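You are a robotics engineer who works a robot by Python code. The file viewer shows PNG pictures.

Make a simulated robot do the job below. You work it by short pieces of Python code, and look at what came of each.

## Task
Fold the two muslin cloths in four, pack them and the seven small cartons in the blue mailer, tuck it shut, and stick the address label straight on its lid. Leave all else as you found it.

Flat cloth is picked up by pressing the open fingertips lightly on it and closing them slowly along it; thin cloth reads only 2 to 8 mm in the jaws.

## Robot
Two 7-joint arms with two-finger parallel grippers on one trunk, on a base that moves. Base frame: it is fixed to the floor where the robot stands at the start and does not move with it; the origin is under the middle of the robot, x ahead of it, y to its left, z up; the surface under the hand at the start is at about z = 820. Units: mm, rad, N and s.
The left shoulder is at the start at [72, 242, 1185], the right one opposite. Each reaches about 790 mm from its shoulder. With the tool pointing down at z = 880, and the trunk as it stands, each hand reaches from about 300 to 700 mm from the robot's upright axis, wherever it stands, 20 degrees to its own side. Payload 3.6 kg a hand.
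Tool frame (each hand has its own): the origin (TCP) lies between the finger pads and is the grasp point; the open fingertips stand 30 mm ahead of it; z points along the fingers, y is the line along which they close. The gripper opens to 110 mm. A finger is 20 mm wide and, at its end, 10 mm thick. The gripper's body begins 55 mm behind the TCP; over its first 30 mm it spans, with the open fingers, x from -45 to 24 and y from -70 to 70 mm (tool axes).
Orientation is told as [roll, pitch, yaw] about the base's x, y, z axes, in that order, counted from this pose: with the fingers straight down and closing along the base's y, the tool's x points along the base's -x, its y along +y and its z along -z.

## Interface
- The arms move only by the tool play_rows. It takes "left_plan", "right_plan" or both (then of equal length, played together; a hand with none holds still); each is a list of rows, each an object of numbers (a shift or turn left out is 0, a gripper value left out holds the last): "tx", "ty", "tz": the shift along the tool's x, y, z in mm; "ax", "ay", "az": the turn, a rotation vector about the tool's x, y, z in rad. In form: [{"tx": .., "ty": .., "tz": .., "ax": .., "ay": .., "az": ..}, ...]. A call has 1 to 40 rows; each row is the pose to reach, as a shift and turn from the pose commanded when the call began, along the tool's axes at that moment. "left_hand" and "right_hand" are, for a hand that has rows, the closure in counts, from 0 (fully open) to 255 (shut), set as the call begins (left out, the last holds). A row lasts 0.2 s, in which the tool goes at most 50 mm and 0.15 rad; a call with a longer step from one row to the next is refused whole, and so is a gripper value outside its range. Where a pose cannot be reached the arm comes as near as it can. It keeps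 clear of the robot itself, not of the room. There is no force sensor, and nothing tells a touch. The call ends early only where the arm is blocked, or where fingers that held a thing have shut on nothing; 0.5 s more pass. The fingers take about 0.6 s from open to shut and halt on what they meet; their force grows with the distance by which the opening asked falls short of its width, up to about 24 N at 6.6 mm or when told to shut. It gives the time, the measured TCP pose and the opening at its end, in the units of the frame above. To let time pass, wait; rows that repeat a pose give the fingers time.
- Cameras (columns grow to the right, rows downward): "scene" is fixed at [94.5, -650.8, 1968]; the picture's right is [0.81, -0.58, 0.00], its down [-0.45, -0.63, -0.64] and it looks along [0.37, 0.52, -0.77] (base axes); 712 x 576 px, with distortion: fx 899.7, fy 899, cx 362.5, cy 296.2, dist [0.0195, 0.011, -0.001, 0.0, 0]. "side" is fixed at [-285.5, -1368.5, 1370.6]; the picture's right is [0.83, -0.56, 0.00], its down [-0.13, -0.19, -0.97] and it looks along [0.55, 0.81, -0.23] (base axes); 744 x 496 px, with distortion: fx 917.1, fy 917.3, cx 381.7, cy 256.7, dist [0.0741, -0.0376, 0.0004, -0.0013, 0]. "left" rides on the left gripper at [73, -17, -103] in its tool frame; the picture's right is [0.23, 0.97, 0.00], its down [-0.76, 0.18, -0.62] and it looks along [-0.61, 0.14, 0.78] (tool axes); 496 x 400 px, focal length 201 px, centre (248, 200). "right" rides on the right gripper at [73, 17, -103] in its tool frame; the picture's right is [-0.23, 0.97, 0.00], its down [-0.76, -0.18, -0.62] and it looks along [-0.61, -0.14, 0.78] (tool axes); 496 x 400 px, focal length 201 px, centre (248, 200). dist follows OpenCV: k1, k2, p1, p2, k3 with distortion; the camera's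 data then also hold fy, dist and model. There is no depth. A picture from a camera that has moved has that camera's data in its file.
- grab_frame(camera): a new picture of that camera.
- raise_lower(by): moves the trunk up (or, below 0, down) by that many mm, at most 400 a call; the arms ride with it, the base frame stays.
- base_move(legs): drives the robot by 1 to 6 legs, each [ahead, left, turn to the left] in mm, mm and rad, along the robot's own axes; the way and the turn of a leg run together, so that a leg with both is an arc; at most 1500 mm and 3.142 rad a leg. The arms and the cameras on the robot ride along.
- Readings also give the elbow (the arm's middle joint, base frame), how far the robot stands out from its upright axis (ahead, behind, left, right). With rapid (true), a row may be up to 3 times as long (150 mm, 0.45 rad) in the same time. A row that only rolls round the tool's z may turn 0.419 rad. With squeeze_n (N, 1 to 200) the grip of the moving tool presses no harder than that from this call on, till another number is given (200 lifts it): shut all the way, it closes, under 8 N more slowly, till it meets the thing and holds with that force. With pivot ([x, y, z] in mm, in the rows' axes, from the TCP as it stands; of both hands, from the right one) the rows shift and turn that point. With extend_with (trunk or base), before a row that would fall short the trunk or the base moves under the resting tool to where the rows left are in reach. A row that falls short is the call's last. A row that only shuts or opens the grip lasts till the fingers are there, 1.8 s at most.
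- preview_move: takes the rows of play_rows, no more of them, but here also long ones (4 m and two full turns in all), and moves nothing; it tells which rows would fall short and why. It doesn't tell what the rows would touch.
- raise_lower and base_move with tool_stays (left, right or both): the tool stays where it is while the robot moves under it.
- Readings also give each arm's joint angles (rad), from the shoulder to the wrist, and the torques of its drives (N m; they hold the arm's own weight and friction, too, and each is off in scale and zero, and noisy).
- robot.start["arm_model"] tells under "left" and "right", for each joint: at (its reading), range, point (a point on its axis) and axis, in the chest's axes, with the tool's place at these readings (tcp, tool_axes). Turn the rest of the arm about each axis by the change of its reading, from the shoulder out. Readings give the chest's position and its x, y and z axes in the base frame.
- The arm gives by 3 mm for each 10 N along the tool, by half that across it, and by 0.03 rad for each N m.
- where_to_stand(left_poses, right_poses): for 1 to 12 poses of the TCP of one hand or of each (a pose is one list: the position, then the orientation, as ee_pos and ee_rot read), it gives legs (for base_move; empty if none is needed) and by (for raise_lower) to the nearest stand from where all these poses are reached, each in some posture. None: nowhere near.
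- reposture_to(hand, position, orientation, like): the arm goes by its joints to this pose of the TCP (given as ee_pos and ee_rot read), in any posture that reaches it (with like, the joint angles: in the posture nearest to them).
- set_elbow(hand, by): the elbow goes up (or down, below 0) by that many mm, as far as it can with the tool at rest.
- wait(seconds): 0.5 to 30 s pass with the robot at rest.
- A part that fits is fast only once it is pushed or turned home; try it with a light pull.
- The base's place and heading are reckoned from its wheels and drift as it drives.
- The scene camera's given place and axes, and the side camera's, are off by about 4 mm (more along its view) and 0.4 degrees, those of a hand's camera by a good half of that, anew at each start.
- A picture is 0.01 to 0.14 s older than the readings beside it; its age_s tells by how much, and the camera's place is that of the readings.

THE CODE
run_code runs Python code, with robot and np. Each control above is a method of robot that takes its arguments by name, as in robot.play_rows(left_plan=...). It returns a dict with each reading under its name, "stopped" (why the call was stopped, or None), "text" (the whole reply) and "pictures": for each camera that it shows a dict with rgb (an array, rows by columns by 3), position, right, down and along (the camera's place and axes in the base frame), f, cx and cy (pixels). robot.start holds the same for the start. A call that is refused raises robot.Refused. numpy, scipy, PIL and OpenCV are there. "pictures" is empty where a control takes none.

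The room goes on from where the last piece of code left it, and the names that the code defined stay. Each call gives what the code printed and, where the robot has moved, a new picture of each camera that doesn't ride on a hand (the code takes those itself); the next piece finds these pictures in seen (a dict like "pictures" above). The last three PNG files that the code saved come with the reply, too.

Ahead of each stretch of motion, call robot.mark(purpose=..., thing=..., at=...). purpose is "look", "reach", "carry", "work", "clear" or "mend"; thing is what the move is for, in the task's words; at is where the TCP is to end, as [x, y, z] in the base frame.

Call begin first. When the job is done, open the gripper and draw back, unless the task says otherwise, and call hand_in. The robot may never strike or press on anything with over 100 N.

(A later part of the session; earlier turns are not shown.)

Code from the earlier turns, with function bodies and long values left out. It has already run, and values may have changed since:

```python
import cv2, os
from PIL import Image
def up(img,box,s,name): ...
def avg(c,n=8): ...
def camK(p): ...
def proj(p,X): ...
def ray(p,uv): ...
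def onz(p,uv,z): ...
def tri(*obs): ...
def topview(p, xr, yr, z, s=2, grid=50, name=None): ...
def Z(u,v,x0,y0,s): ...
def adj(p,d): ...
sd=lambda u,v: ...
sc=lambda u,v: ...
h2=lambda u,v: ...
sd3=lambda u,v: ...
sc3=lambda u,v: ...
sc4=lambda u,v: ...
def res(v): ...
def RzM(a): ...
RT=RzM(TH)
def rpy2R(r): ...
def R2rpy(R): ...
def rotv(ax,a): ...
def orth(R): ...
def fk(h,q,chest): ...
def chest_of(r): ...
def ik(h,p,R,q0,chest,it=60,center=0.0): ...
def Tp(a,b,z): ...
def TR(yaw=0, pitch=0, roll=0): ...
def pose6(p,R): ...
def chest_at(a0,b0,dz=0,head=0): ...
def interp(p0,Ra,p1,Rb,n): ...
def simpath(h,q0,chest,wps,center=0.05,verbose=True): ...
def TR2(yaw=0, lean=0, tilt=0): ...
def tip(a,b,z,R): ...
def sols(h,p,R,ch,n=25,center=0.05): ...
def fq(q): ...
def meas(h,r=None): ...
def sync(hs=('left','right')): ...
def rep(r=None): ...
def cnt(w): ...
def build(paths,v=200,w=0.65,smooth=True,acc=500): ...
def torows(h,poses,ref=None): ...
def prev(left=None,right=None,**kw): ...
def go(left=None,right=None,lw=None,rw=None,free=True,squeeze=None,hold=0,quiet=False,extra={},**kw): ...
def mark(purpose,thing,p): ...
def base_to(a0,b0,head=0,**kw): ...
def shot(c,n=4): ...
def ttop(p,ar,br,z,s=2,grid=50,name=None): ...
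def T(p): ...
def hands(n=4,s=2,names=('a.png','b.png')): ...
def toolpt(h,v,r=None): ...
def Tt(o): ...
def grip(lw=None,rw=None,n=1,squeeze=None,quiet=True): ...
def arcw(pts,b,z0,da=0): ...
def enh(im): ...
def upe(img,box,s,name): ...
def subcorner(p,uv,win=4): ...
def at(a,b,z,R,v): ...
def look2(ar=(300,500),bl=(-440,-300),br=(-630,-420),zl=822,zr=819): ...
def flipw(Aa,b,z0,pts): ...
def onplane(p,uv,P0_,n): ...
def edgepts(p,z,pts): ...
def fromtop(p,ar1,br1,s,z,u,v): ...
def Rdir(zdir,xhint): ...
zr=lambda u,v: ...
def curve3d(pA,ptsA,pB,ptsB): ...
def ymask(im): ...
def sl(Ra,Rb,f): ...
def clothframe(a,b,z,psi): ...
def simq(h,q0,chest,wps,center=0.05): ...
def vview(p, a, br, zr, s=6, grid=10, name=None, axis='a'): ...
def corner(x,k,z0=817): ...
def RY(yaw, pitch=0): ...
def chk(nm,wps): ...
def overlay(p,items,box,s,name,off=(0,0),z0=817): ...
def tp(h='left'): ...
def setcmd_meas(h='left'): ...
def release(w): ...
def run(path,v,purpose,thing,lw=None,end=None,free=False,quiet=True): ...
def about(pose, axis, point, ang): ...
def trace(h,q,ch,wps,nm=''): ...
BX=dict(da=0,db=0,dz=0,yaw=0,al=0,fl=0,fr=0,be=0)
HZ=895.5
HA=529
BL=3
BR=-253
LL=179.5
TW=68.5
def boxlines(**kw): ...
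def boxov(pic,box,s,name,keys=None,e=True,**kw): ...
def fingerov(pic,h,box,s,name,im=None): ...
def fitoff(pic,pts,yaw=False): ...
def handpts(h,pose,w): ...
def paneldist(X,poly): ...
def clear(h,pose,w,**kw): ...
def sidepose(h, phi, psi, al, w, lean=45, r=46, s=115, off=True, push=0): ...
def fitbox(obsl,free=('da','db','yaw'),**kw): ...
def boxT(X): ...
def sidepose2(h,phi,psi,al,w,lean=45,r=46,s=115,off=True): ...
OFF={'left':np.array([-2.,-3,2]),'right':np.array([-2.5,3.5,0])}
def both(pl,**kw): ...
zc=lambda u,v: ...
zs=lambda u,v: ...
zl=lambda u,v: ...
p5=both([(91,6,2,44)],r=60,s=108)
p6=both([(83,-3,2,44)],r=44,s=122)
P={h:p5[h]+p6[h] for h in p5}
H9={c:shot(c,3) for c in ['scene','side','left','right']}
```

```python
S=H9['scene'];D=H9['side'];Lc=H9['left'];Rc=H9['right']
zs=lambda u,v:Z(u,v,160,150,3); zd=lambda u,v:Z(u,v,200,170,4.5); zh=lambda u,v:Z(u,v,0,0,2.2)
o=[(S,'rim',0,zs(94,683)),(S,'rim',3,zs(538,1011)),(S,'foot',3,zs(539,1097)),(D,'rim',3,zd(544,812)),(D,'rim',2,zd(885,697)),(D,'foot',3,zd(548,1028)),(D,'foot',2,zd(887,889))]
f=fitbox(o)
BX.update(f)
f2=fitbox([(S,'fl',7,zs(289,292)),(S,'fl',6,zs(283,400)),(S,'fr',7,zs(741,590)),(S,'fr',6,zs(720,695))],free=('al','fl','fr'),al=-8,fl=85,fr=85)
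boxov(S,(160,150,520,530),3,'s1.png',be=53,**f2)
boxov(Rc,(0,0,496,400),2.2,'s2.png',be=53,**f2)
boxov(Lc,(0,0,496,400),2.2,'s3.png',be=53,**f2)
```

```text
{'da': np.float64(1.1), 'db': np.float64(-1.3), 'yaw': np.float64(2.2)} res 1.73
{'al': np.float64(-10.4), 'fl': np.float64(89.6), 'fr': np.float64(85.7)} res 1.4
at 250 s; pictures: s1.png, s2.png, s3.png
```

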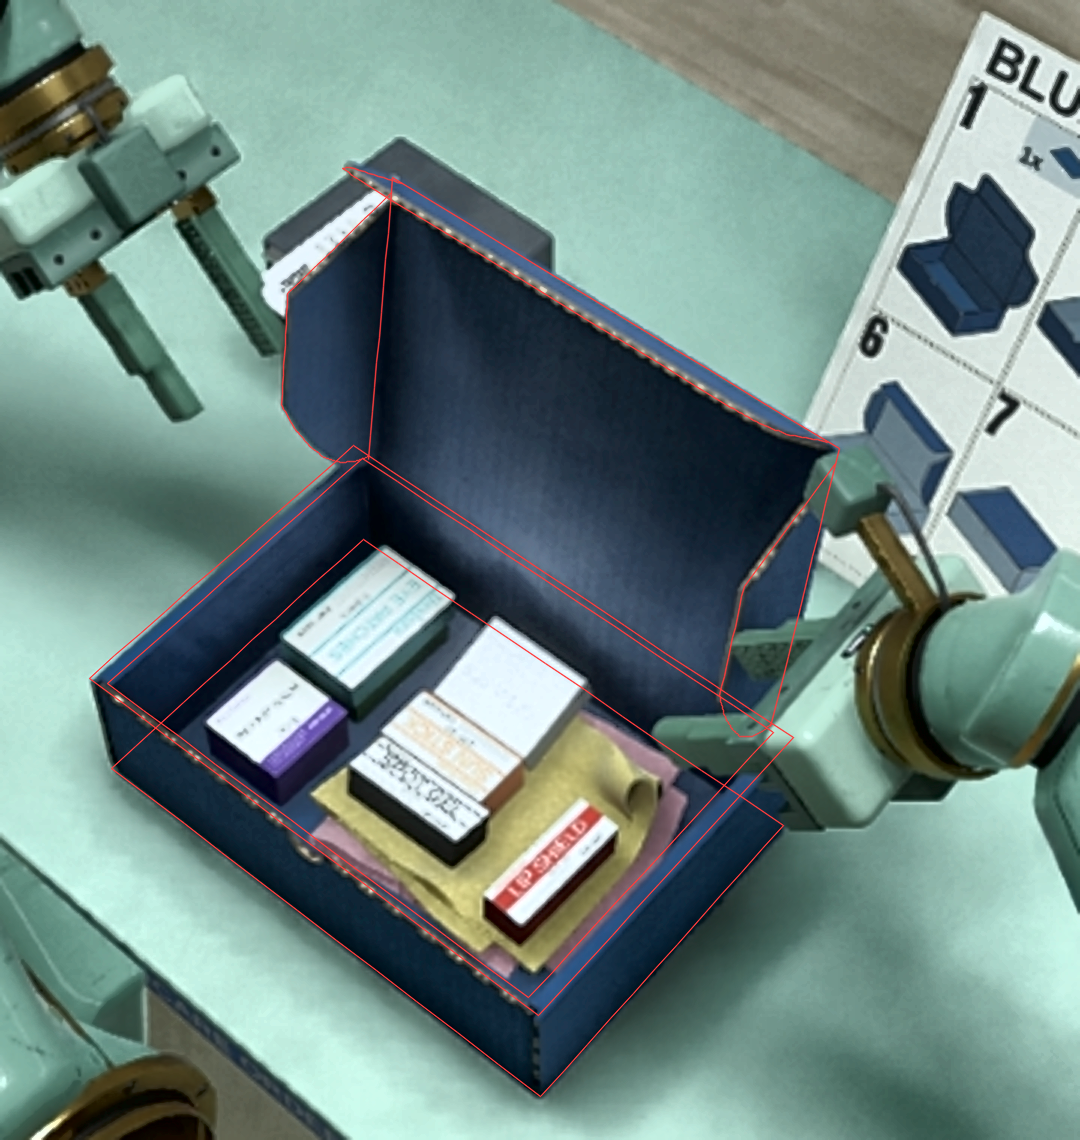

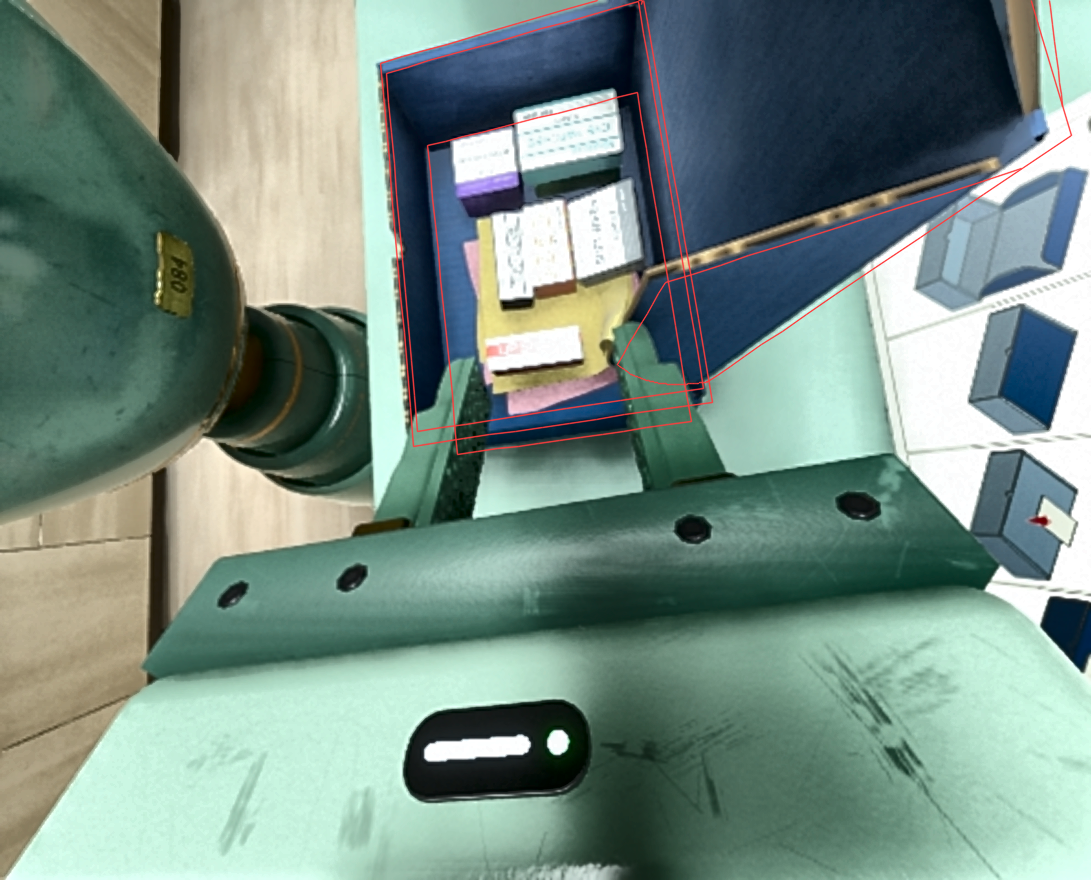

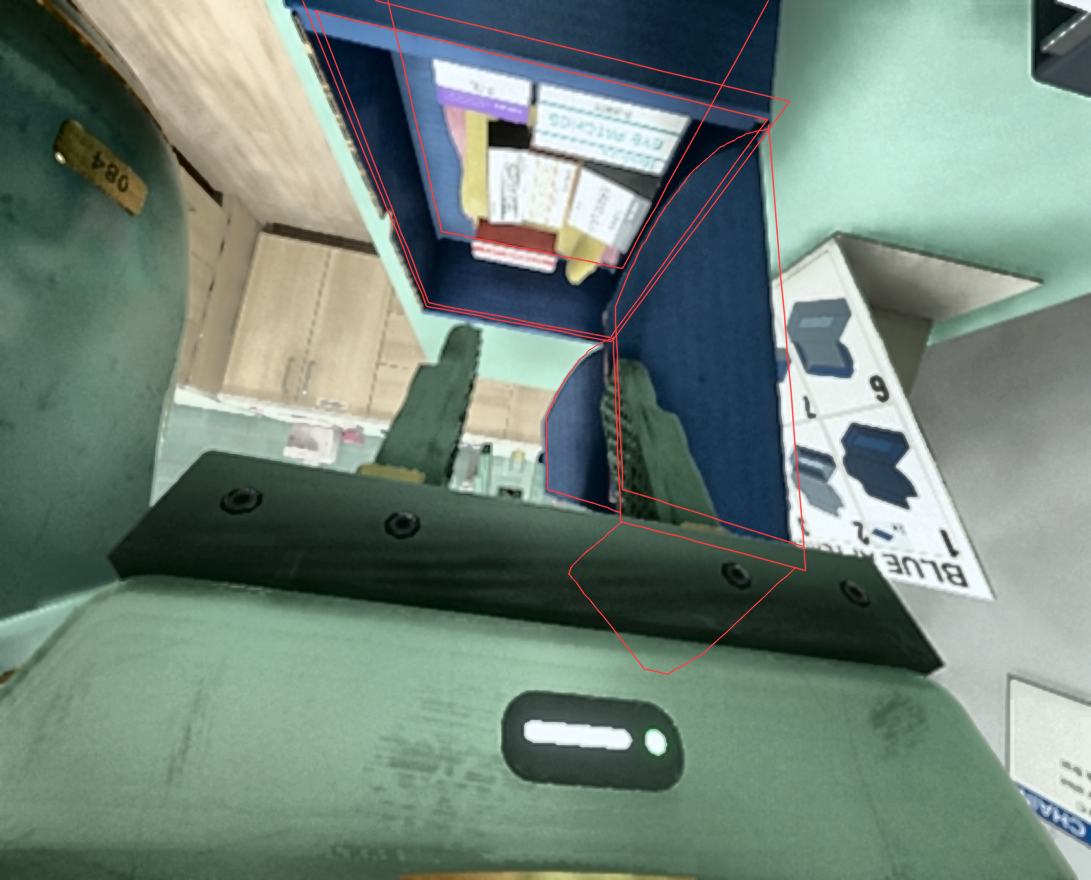

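```python
def ispic(x): return isinstance(x,dict) and 'rgb' in x
for k,v in list(globals().items()):
    if isinstance(v,dict) and not k.startswith('_'):
        if ispic(v): print(k,v['rgb'].shape[:2],end=' | ')
        elif any(ispic(x) for x in v.values()): print(k,[kk for kk,x in v.items() if ispic(x)],end=' | ')
```

```text
seen ['scene', 'side'] | P0 ['scene', 'side', 'left', 'right'] | D (496, 744) | S (576, 712) | Sd (496, 744) | A1 ['scene', 'side', 'left', 'right'] | A2 ['left', 'right', 'scene'] | A3 ['left', 'right'] | A4 ['left', 'right', 'side'] | A5 ['left', 'right'] | A6 ['left', 'right', 'side'] | A7 ['left', 'right', 'side'] | A8 ['left', 'right', 'side'] | A9 ['left', 'right', 'side'] | B1 ['scene', 'side', 'left', 'right'] | B2 (400, 496) | B3 ['scene', 'side', 'left', 'right'] | B4 ['left', 'scene'] | B5 ['left', 'scene'] | B6 ['left', 'scene'] | L (400, 496) | Sx (576, 712) | B7 ['left', 'scene'] | B8 ['left', 'scene'] | B9 ['left', 'scene'] | C1 ['right', 'side', 'scene'] | C2 ['right', 'side'] | C3 (576, 712) | C4 (400, 496) | C5 (400, 496) | C6 (576, 712) | C7 (400, 496) | C8 (400, 496) | C9 (400, 496) | D1 ['scene', 'side', 'left', 'right'] | D2 ['scene', 'side', 'left', 'right'] | D3 ['scene', 'side', 'left', 'right'] | D4 ['scene', 'side', 'left', 'right'] | D5 ['scene', 'side', 'left', 'right'] | D6 ['scene', 'side', 'left', 'right'] | D7 ['scene', 'side', 'left', 'right'] | D8 ['scene', 'side', 'left', 'right'] | D9 ['scene', 'side', 'left', 'right'] | E0 ['scene', 'side', 'left', 'right'] | E1 ['side', 'left', 'right'] | E2 ['side', 'left'] | E3 ['side', 'left', 'right'] | S3 (496, 744) | L3 (400, 496) | E4 ['side', 'left', 'right'] | R4 (400, 496) | L4 (400, 496) | E5 ['side', 'left', 'right'] | E6 ['side', 'left', 'right'] | L6 (400, 496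) | S7 (496, 744) | E7 ['scene', 'left'] | E8 ['scene', 'left'] | E9 ['scene', 'left'] | CS (576, 712) | F0 ['scene', 'left', 'right', 'side'] | Lp0 (400, 496) | G0 ['scene', 'left'] | G1 ['left'] | G2 ['left'] | G3 ['left'] | G4 ['left'] | G5 ['left'] | G6 ['left'] | G7 ['left', 'side'] | G8 ['left'] | G9 ['left', 'side'] | G10 ['left'] | G11 ['left', 'side'] | H0 ['scene', 'side', 'left'] | H1 ['scene', 'side', 'left', 'right'] | H2 ['scene', 'side', 'left', 'right'] | H3 ['scene', 'side', 'left', 'right'] | H4 ['scene', 'side', 'left', 'right'] | H5 ['scene', 'side', 'left', 'right'] | R5 (400, 496) | H6 ['scene', 'side', 'left', 'right'] | H7 ['scene', 'side', 'left', 'right'] | H8 ['scene', 'side', 'left', 'right'] | H9 ['scene', 'side', 'left', 'right'] | Lc (400, 496) | Rc (400, 496) |
at 250 s; pictures: none, as the robot has not moved
```

```python
ims=[]
for k in ['P0','H0','H2','H3','H4','H5','H6','H7','H8']:
    im=cv2.resize(globals()[k]['side']['rgb'][150:410,200:440],None,fx=2,fy=2,interpolation=cv2.INTER_CUBIC).copy()
    cv2.putText(im,k,(5,25),0,0.9,(255,0,0),2); ims.append(im)
Image.fromarray(np.vstack([np.hstack(ims[i*3:i*3+3]) for i in range(3)])).save('s1.png')
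ims=[]
for k in ['P0','H0','H2','H3','H4','H5','H6','H7','H8']:
    im=cv2.resize(globals()[k]['scene']['rgb'][140:530,160:520],None,fx=1.35,fy=1.35,interpolation=cv2.INTER_CUBIC).copy()
    cv2.putText(im,k,(5,25),0,0.9,(255,0,0),2); ims.append(im)
Image.fromarray(np.vstack([np.hstack(ims[i*3:i*3+3]) for i in range(3)])).save('s2.png')
```

```text
at 250 s; pictures: s1.png, s2.png
```

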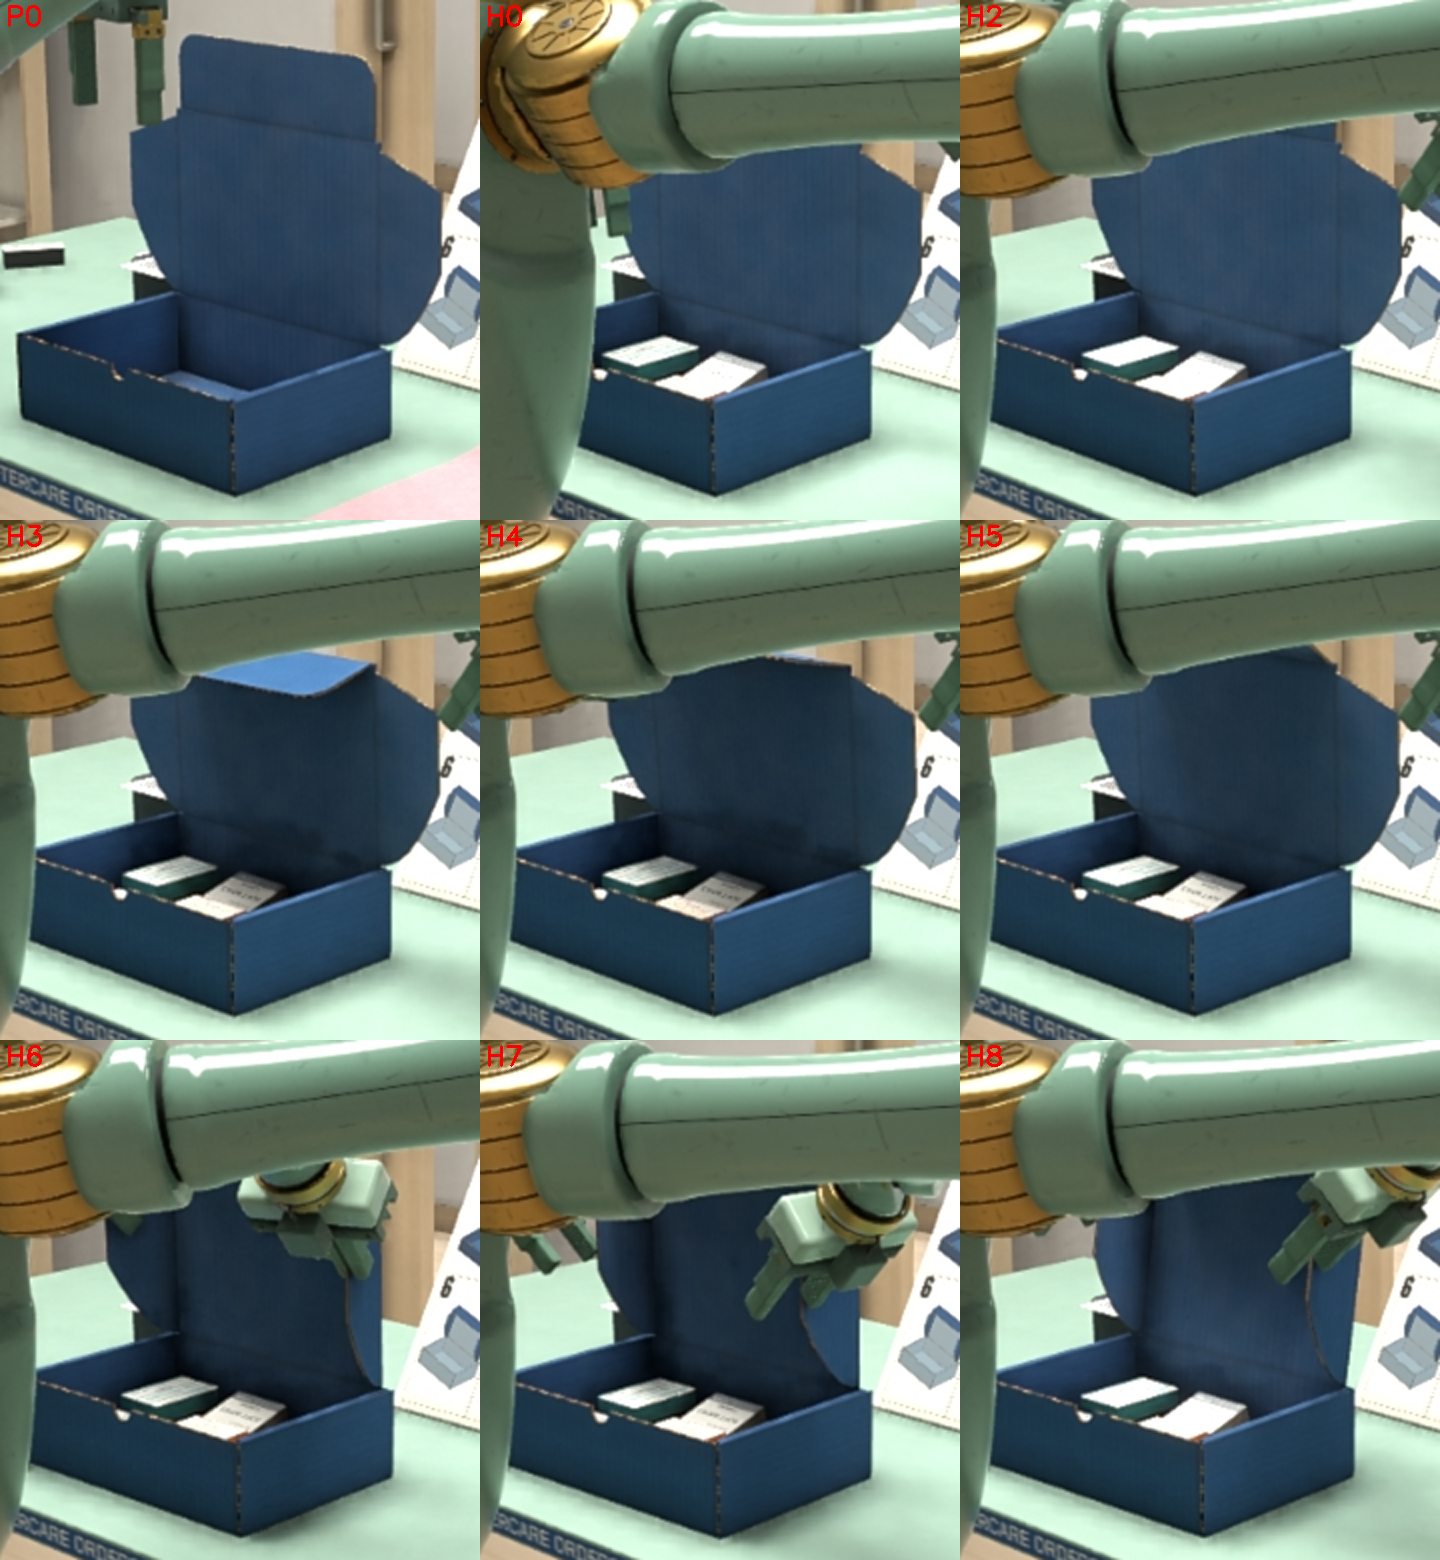

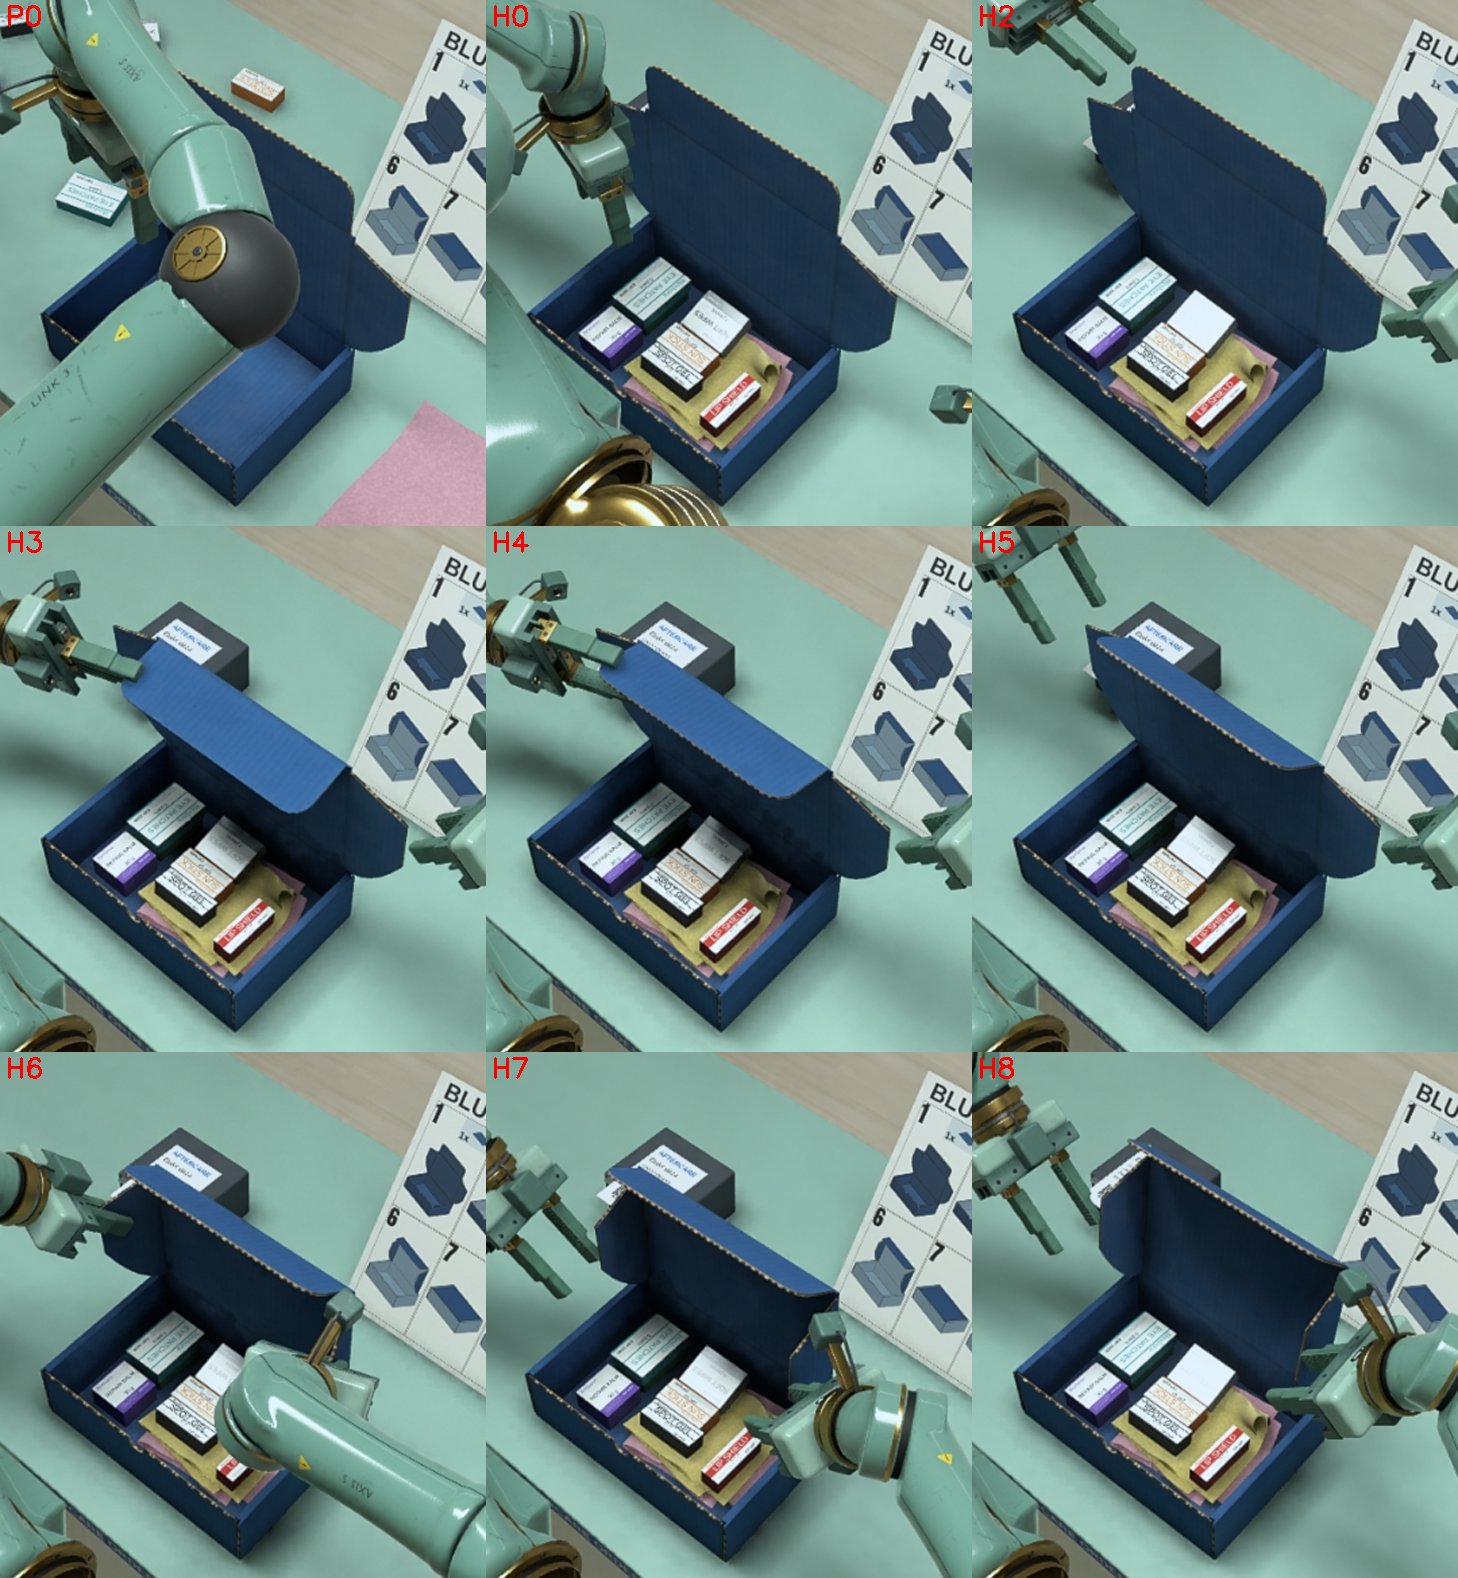

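```python
def lidframe(h,al):
    sg=1 if h=='left' else -1; a=np.radians(al); Rb=RzM(np.radians(BX['yaw']))
    u=Rb@np.array([-np.sin(a),0,np.cos(a)]); n=Rb@np.array([-np.cos(a),0,-np.sin(a)]); ob=Rb@np.array([0,sg,0.])
    return boxT([HA,BL if h=='left' else BR,HZ]),u,n,ob,sg
def vR(h,al,psi,lean):
    sg=1 if h=='left' else -1
    return RT@RzM(np.radians(BX['yaw']))@rotv([0,1,0],-np.radians(al))@RzM(np.radians(sg*psi))@RT.T@TR2(-90,-sg*lean)
def vpose(h,al,phi,psi,lean,s,w,r=None,gap=0,info=False):
    O,u,n,ob,sg=lidframe(h,al); R=vR(h,al,psi,lean); Rt=RT.T@R; f=np.radians(phi)
    rad=ob*np.cos(f)+n*np.sin(f); nout=ob*np.sin(f)-n*np.cos(f)
    cf=min([np.array([x,-w/2-y,30.]) for x in(-9,9) for y in (0,7)],key=lambda c:(Rt@c)@nout)
    cr=max([np.array([x,w/2,30.]) for x in(-9,9)],key=lambda c:(Rt@c)@n+1e-3*(Rt@c)@-ob)
    d=Rt@(cr-cf)
    if r is None: r=(-1.5-gap-d@n-1.5*nout@n)/np.sin(f)
    Q=O+u*s+rad*r+nout*1.5; X=Q+d-O
    if info: print(h,'al',al,'r %.0f'%r,'rear finger: in %.1f behind %.1f s %.0f'%(-X@ob,-X@n-1.5,X@u),'toolz',np.round(Rt[:,2],2),'front tip z %.0f'%Q[2])
    return at(*(Q+OFF[h]),R,cf)
hs=['left','right']
W=50
sw=[(0,93,-20,45,135),(10,93,-22,42,132),(20,93,-25,38,129),(30,93,-29,34,127),(40,93,-34,30,126),(50,92,-40,27,126),(57,90,-44,25,126)]
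for h in hs:
    for p in sw:
        ps=vpose(h,*p,W,info=True); print('    ',clear(h,ps,W,al=p[0],fl=p[1],fr=p[1],be=53))
```

```text
left al 0 r 45 rear finger: in 18.0 behind -0.0 s 135 toolz [-0.2 -0.7 -0.7] front tip z 1030
     {'f+/lid': 0.1, 'f+/fl': 6.6, 'f-/fl': 0.0}
left al 10 r 45 rear finger: in 19.6 behind -0.0 s 132 toolz [-0.1 -0.6 -0.8] front tip z 1018
     {'f+/lid': 0.5, 'f+/fl': 8.2, 'f-/fl': 0.1}
left al 20 r 44 rear finger: in 21.9 behind -0.0 s 129 toolz [ 0.1 -0.6 -0.8] front tip z 1002
     {'f+/lid': 0.1, 'f+/fl': 10.7, 'f-/fl': 0.1}
left al 30 r 42 rear finger: in 25.0 behind -0.0 s 127 toolz [ 0.2 -0.5 -0.8] front tip z 984
     {'f+/lid': 0.3, 'f-/fl': 0.2}
left al 40 r 40 rear finger: in 28.6 behind -0.0 s 126 toolz [ 0.4 -0.4 -0.8] front tip z 966
     {'f+/lid': 0.7, 'f-/fl': 0.5}
left al 50 r 37 rear finger: in 31.9 behind 0.0 s 126 toolz [ 0.5 -0.3 -0.8] front tip z 948
     {'f+/lid': 1.1, 'f-/fl': 0.6}
left al 57 r 34 rear finger: in 33.2 behind -0.0 s 126 toolz [ 0.6 -0.3 -0.7] front tip z 935
     {'f+/lid': 1.4, 'f-/fl': 0.4}
right al 0 r 45 rear finger: in 18.0 behind -0.0 s 135 toolz [-0.3  0.7 -0.7] front tip z 1030
     {'f+/lid': 0.1, 'f+/fr': 6.6, 'f-/fr': 0.0}
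right al 10 r 45 rear finger: in 19.6 behind -0.0 s 132 toolz [-0.1  0.6 -0.8] front tip z 1018
     {'f+/lid': 0.1, 'f+/fr': 7.9, 'f-/fr': 0.2}
right al 20 r 44 rear finger: in 21.9 behind 0.0 s 129 toolz [ 0.   0.6 -0.8] front tip z 1002
     {'f+/lid': 0.0, 'f+/fr': 10.1, 'f-/fr': 0.3}
right al 30 r 42 rear finger: in 25.0 behind -0.0 s 127 toolz [ 0.2  0.5 -0.8] front tip z 984
     {'f+/lid': 0.1, 'f-/fr': 0.0}
right al 40 r 40 rear finger: in 28.6 behind -0.0 s 126 toolz [ 0.3  0.4 -0.8] front tip z 966
     {'f+/lid': 0.3, 'f-/fr': 0.3}
right al 50 r 37 rear finger: in 31.9 behind 0.0 s 126 toolz [ 0.5  0.4 -0.8] front tip z 948
     {'f+/lid': 0.6, 'f-/fr': 0.0}
right al 57 r 34 rear finger: in 33.2 behind -0.0 s 126 toolz [ 0.6  0.3 -0.7] front tip z 935
     {'f+/lid': 0.4, 'f-/fr': 0.3}
at 250 s; pictures: none, as the robot has not moved
```

```python
sw=[(0,93,-20,45,135),(10,93,-22,47,132),(20,93,-24,49,129),(30,93,-27,52,127),(40,93,-31,55,126),(50,92,-36,59,126),(57,90,-40,62,126)]
for h in hs:
    for p in sw:
        ps=vpose(h,*p,W,info=True); print('    ',clear(h,ps,W,al=p[0],fl=p[1],fr=p[1],be=53))
P={h:[sidepose2(h,65,-3,-5,44,r=58,s=125),sidepose2(h,40,-8,-3,44,r=60,s=128),vpose(h,0,25,-20,45,135,W,r=80),vpose(h,0,45,-20,45,135,W,r=45),vpose(h,0,70,-20,45,135,W,r=45)]+[vpose(h,*p,W) for p in sw] for h in hs}
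prev(**P)
```

```text
left al 0 r 45 rear finger: in 18.0 behind -0.0 s 135 toolz [-0.2 -0.7 -0.7] front tip z 1030
     {'f+/lid': 0.1, 'f+/fl': 6.6, 'f-/fl': 0.0}
left al 10 r 45 rear finger: in 19.6 behind -0.0 s 132 toolz [-0.1 -0.7 -0.7] front tip z 1018
     {'f+/lid': 0.5, 'f+/fl': 8.2, 'f-/fl': 0.2}
left al 20 r 44 rear finger: in 21.2 behind 0.0 s 129 toolz [-0.  -0.7 -0.7] front tip z 1002
     {'f+/lid': 0.1, 'f+/fl': 10.0, 'f-/fl': 0.3}
left al 30 r 43 rear finger: in 23.5 behind -0.0 s 127 toolz [ 0.  -0.7 -0.7] front tip z 984
     {'f+/lid': 0.4, 'f-/fl': 0.6}
left al 40 r 41 rear finger: in 26.4 behind -0.0 s 126 toolz [ 0.1 -0.7 -0.7] front tip z 965
     {'f+/lid': 0.9, 'f-/fl': 0.5}
left al 50 r 39 rear finger: in 29.2 behind 0.0 s 126 toolz [ 0.1 -0.7 -0.7] front tip z 947
     {'f+/lid': 1.4, 'f-/fl': 0.2}
left al 57 r 37 rear finger: in 30.6 behind -0.0 s 126 toolz [ 0.1 -0.7 -0.7] front tip z 933
     {'f+/lid': 1.7, 'f-/fl': 0.0}
right al 0 r 45 rear finger: in 18.0 behind -0.0 s 135 toolz [-0.3  0.7 -0.7] front tip z 1030
     {'f+/lid': 0.1, 'f+/fr': 6.6, 'f-/fr': 0.0}
right al 10 r 45 rear finger: in 19.6 behind -0.0 s 132 toolz [-0.2  0.7 -0.7] front tip z 1018
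     {'f+/lid': 0.0, 'f+/fr': 7.9, 'f-/fr': 0.1}
right al 20 r 44 rear finger: in 21.2 behind -0.0 s 129 toolz [-0.1  0.7 -0.7] front tip z 1002
     {'f+/lid': 0.2, 'f+/fr': 9.4, 'f-/fr': 0.1}
right al 30 r 43 rear finger: in 23.5 behind -0.0 s 127 toolz [-0.   0.7 -0.7] front tip z 984
     {'f+/lid': 0.6, 'f+/fr': 11.8, 'f-/fr': 0.0}
right al 40 r 41 rear finger: in 26.4 behind -0.0 s 126 toolz [ 0.   0.7 -0.7] front tip z 965
     {'f+/lid': 0.6, 'f-/fr': 0.1}
right al 50 r 39 rear finger: in 29.2 behind 0.0 s 126 toolz [ 0.   0.7 -0.7] front tip z 947
     {'f+/lid': 0.3, 'f-/fr': 0.3}
right al 57 r 37 rear finger: in 30.6 behind -0.0 s 126 toolz [ 0.1  0.7 -0.7] front tip z 933
     {'f+/lid': 0.1, 'f-/fr': 0.3}
rows 15 | every row is in reach
at 250 s; pictures: scene, side
```

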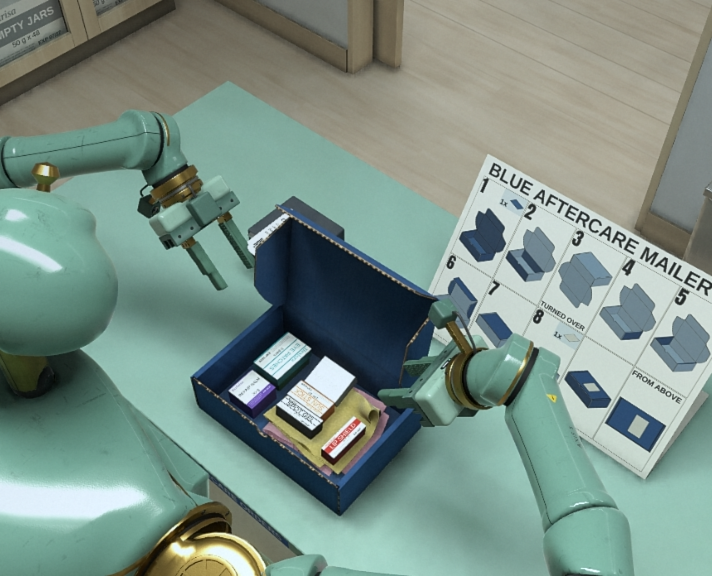

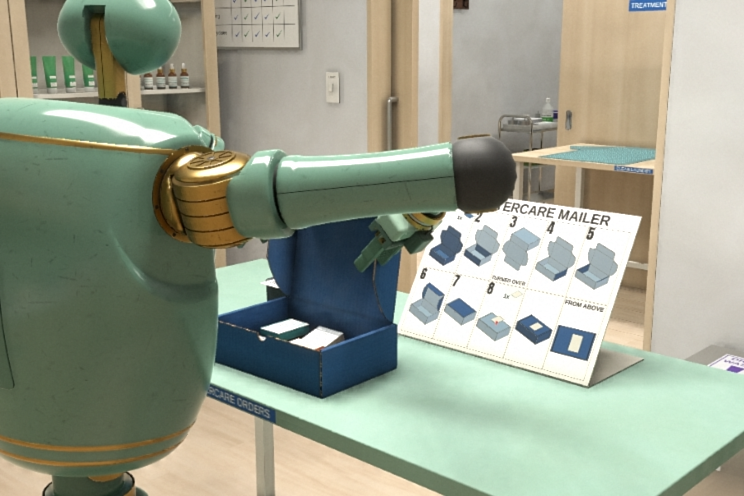

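```python
P={h:[sidepose2(h,70,-5,-9,46,r=60,s=124),sidepose2(h,42,-10,-8,48,r=60,s=128),vpose(h,0,24,-20,45,135,W,r=80)] for h in hs}
for h in hs:
    print(h,[np.round(T(p[0]+30*p[1][:,2])) for p in P[h]])
    for al,fl in[(0,39),(-10,39),(0,53),(0,25)]: print(al,fl,clear(h,P[h][-1],W,al=al,fl=fl,fr=fl,be=53))
if prev(**P,v=90):
    mark('mend','the mailer lid and its side flaps',P['right'][-1][0])
    go(**P,v=90,lw=W,rw=W,free=False)
I0={c:shot(c,3) for c in ['scene','side','left','right']}
up(I0['scene']['rgb'],(160,150,520,530),3,'s1.png')
upe(I0['left']['rgb'],(0,0,496,400),2.2,'s2.png')
upe(I0['right']['rgb'],(0,0,496,400),2.2,'s3.png')
```

```text
left [array([ 466.,   30., 1028.]), array([ 481.,   54., 1029.]), array([ 522.,   71., 1026.])]
0 39 {}
-10 39 {}
0 53 {}
0 25 {'f-/fl': 6.3}
right [array([ 477., -279., 1026.]), array([ 494., -302., 1027.]), array([ 536., -316., 1024.])]
0 39 {}
-10 39 {}
0 53 {}
0 25 {'f-/fr': 5.6}
rows 7 | every row is in reach
t 252.3 stopped: None
left  tcp [ 527.1   91.1 1047.8] tip [ 520.6   70.8 1026.6] w 50.2 q  1.33  0.85 -0.98  1.48  2.70 -1.97 -0.60 elbow [ 310.1  333.7 1116. ] dev [-1.   0.   0.5] [-0.1  0.  -0.1]
right tcp [ 543.4 -335.1 1045.5] tip [ 535.4 -315.4 1024.4] w 50.2 q  1.90  0.80 -1.90  1.33 -1.09  1.65 -2.10 elbow [ 330.1 -570.9 1220.1] dev [-0.7  0.3  0.2] [0.2 0.1 0. ]
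at 252 s; pictures: scene, side, s1.png, s2.png, s3.png
```

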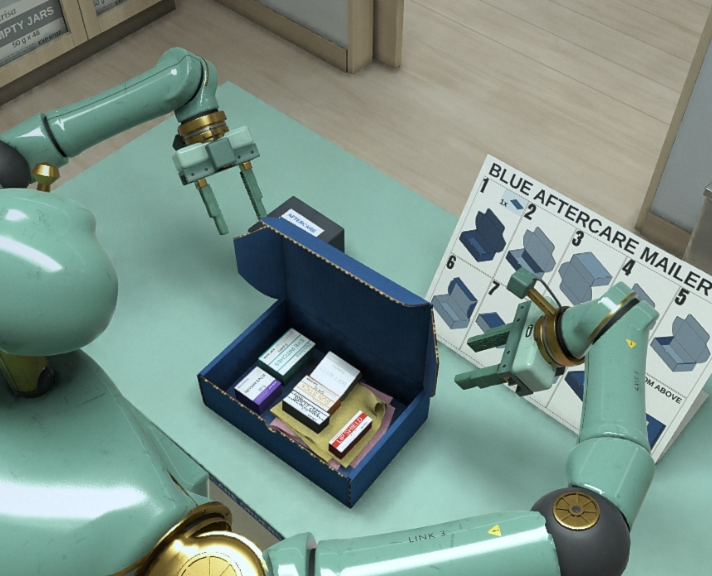

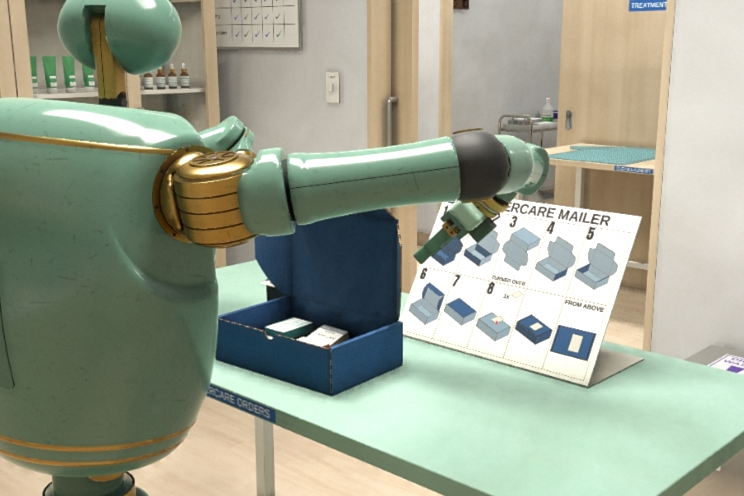

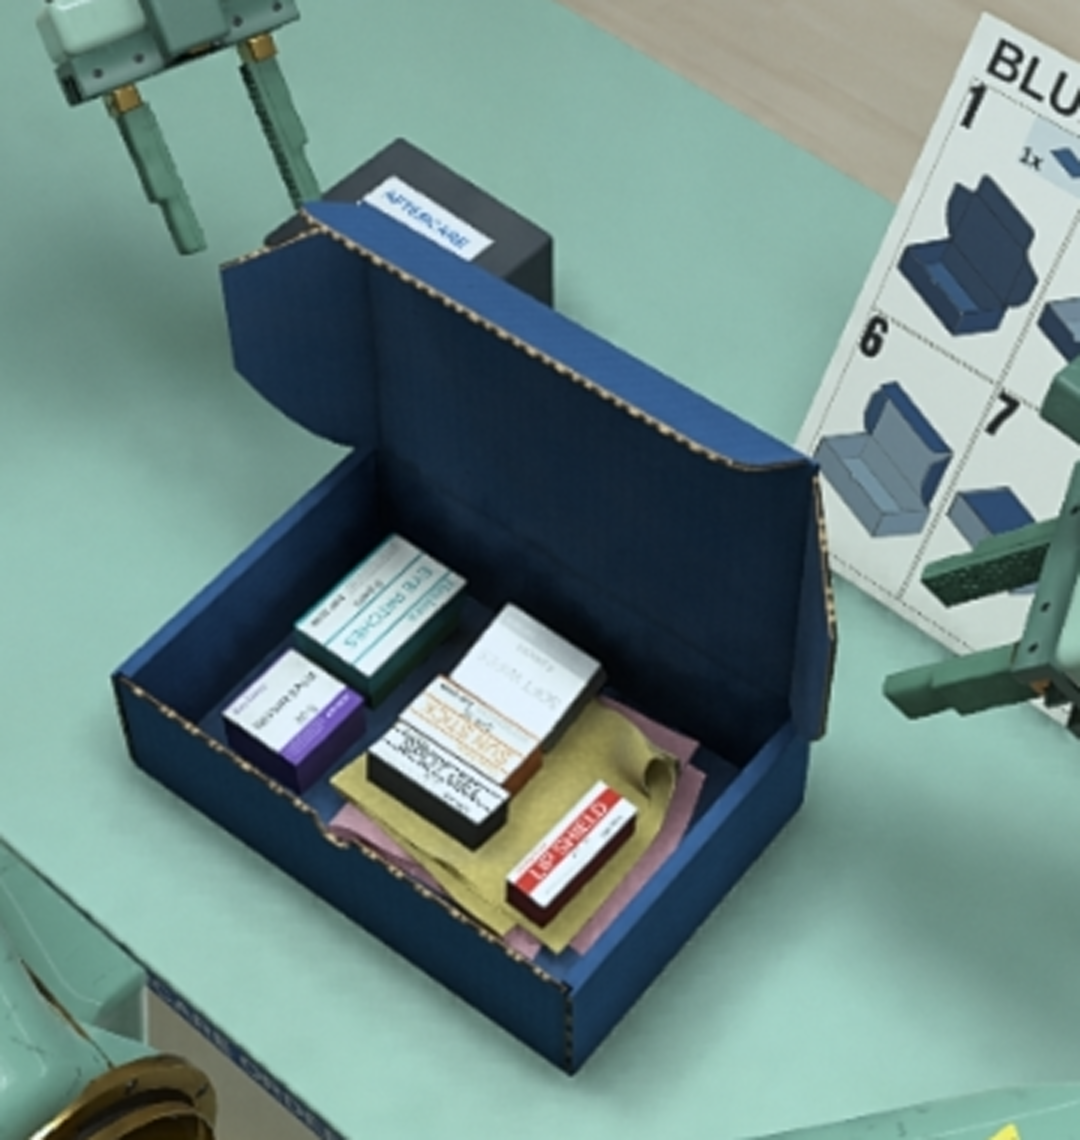

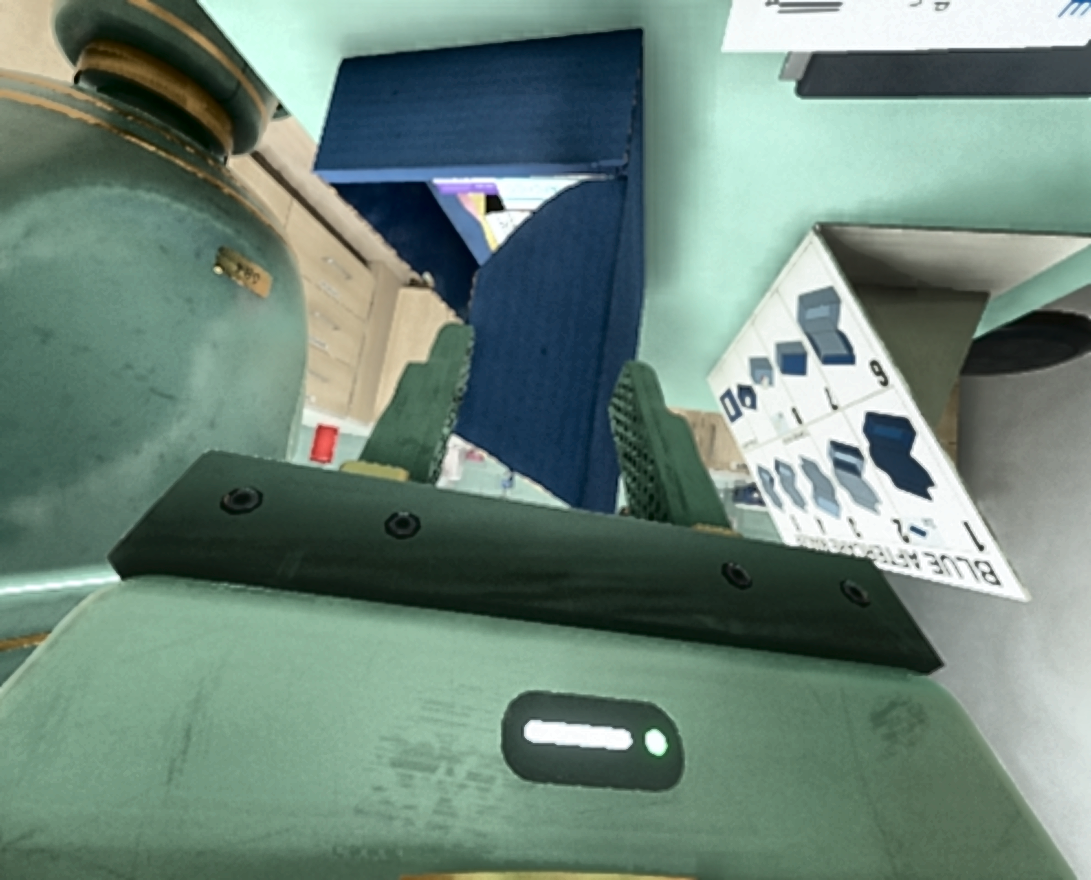

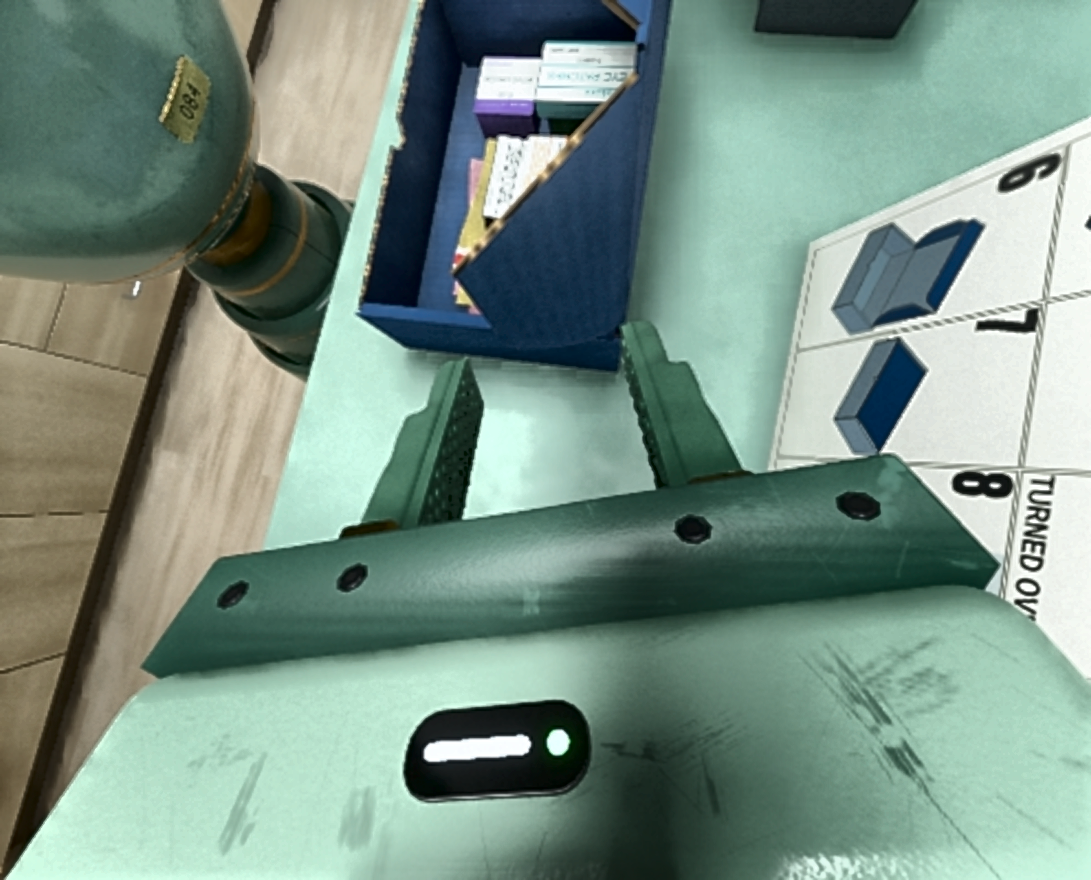

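```python
S=I0['scene'];D=I0['side'];Lc=I0['left'];Rc=I0['right']
up(D['rgb'],(200,170,440,400),4.5,'s2.png')
o=[(S,'rim',0,zs(115,677)),(S,'rim',3,zs(569,989)),(S,'foot',3,zs(571,1076)),(S,'foot',0,zs(133,762))]
f=fitbox(o); BX.update(f)
f2=fitbox([(S,'fl',7,zs(222,266)),(S,'fl',6,zs(234,366)),(S,'fr',7,zs(835,630)),(S,'fr',6,zs(823,735)),(S,'lid',2,zs(818,463))],free=('al','fl','fr'),al=0,fl=45,fr=45)
boxov(S,(160,150,520,530),3,'s1.png',be=55,**f2)
boxov(D,(200,170,440,400),4.5,'s2.png',be=55,**f2)
boxov(Rc,(0,0,496,400),2.2,'s3.png',be=55,**f2)
```

```text
{'da': np.float64(14.3), 'db': np.float64(-3.3), 'yaw': np.float64(3.8)} res 1.87
{'al': np.float64(-0.8), 'fl': np.float64(50.5), 'fr': np.float64(48.2)} res 2.31
at 252 s; pictures: s1.png, s2.png, s3.png
```

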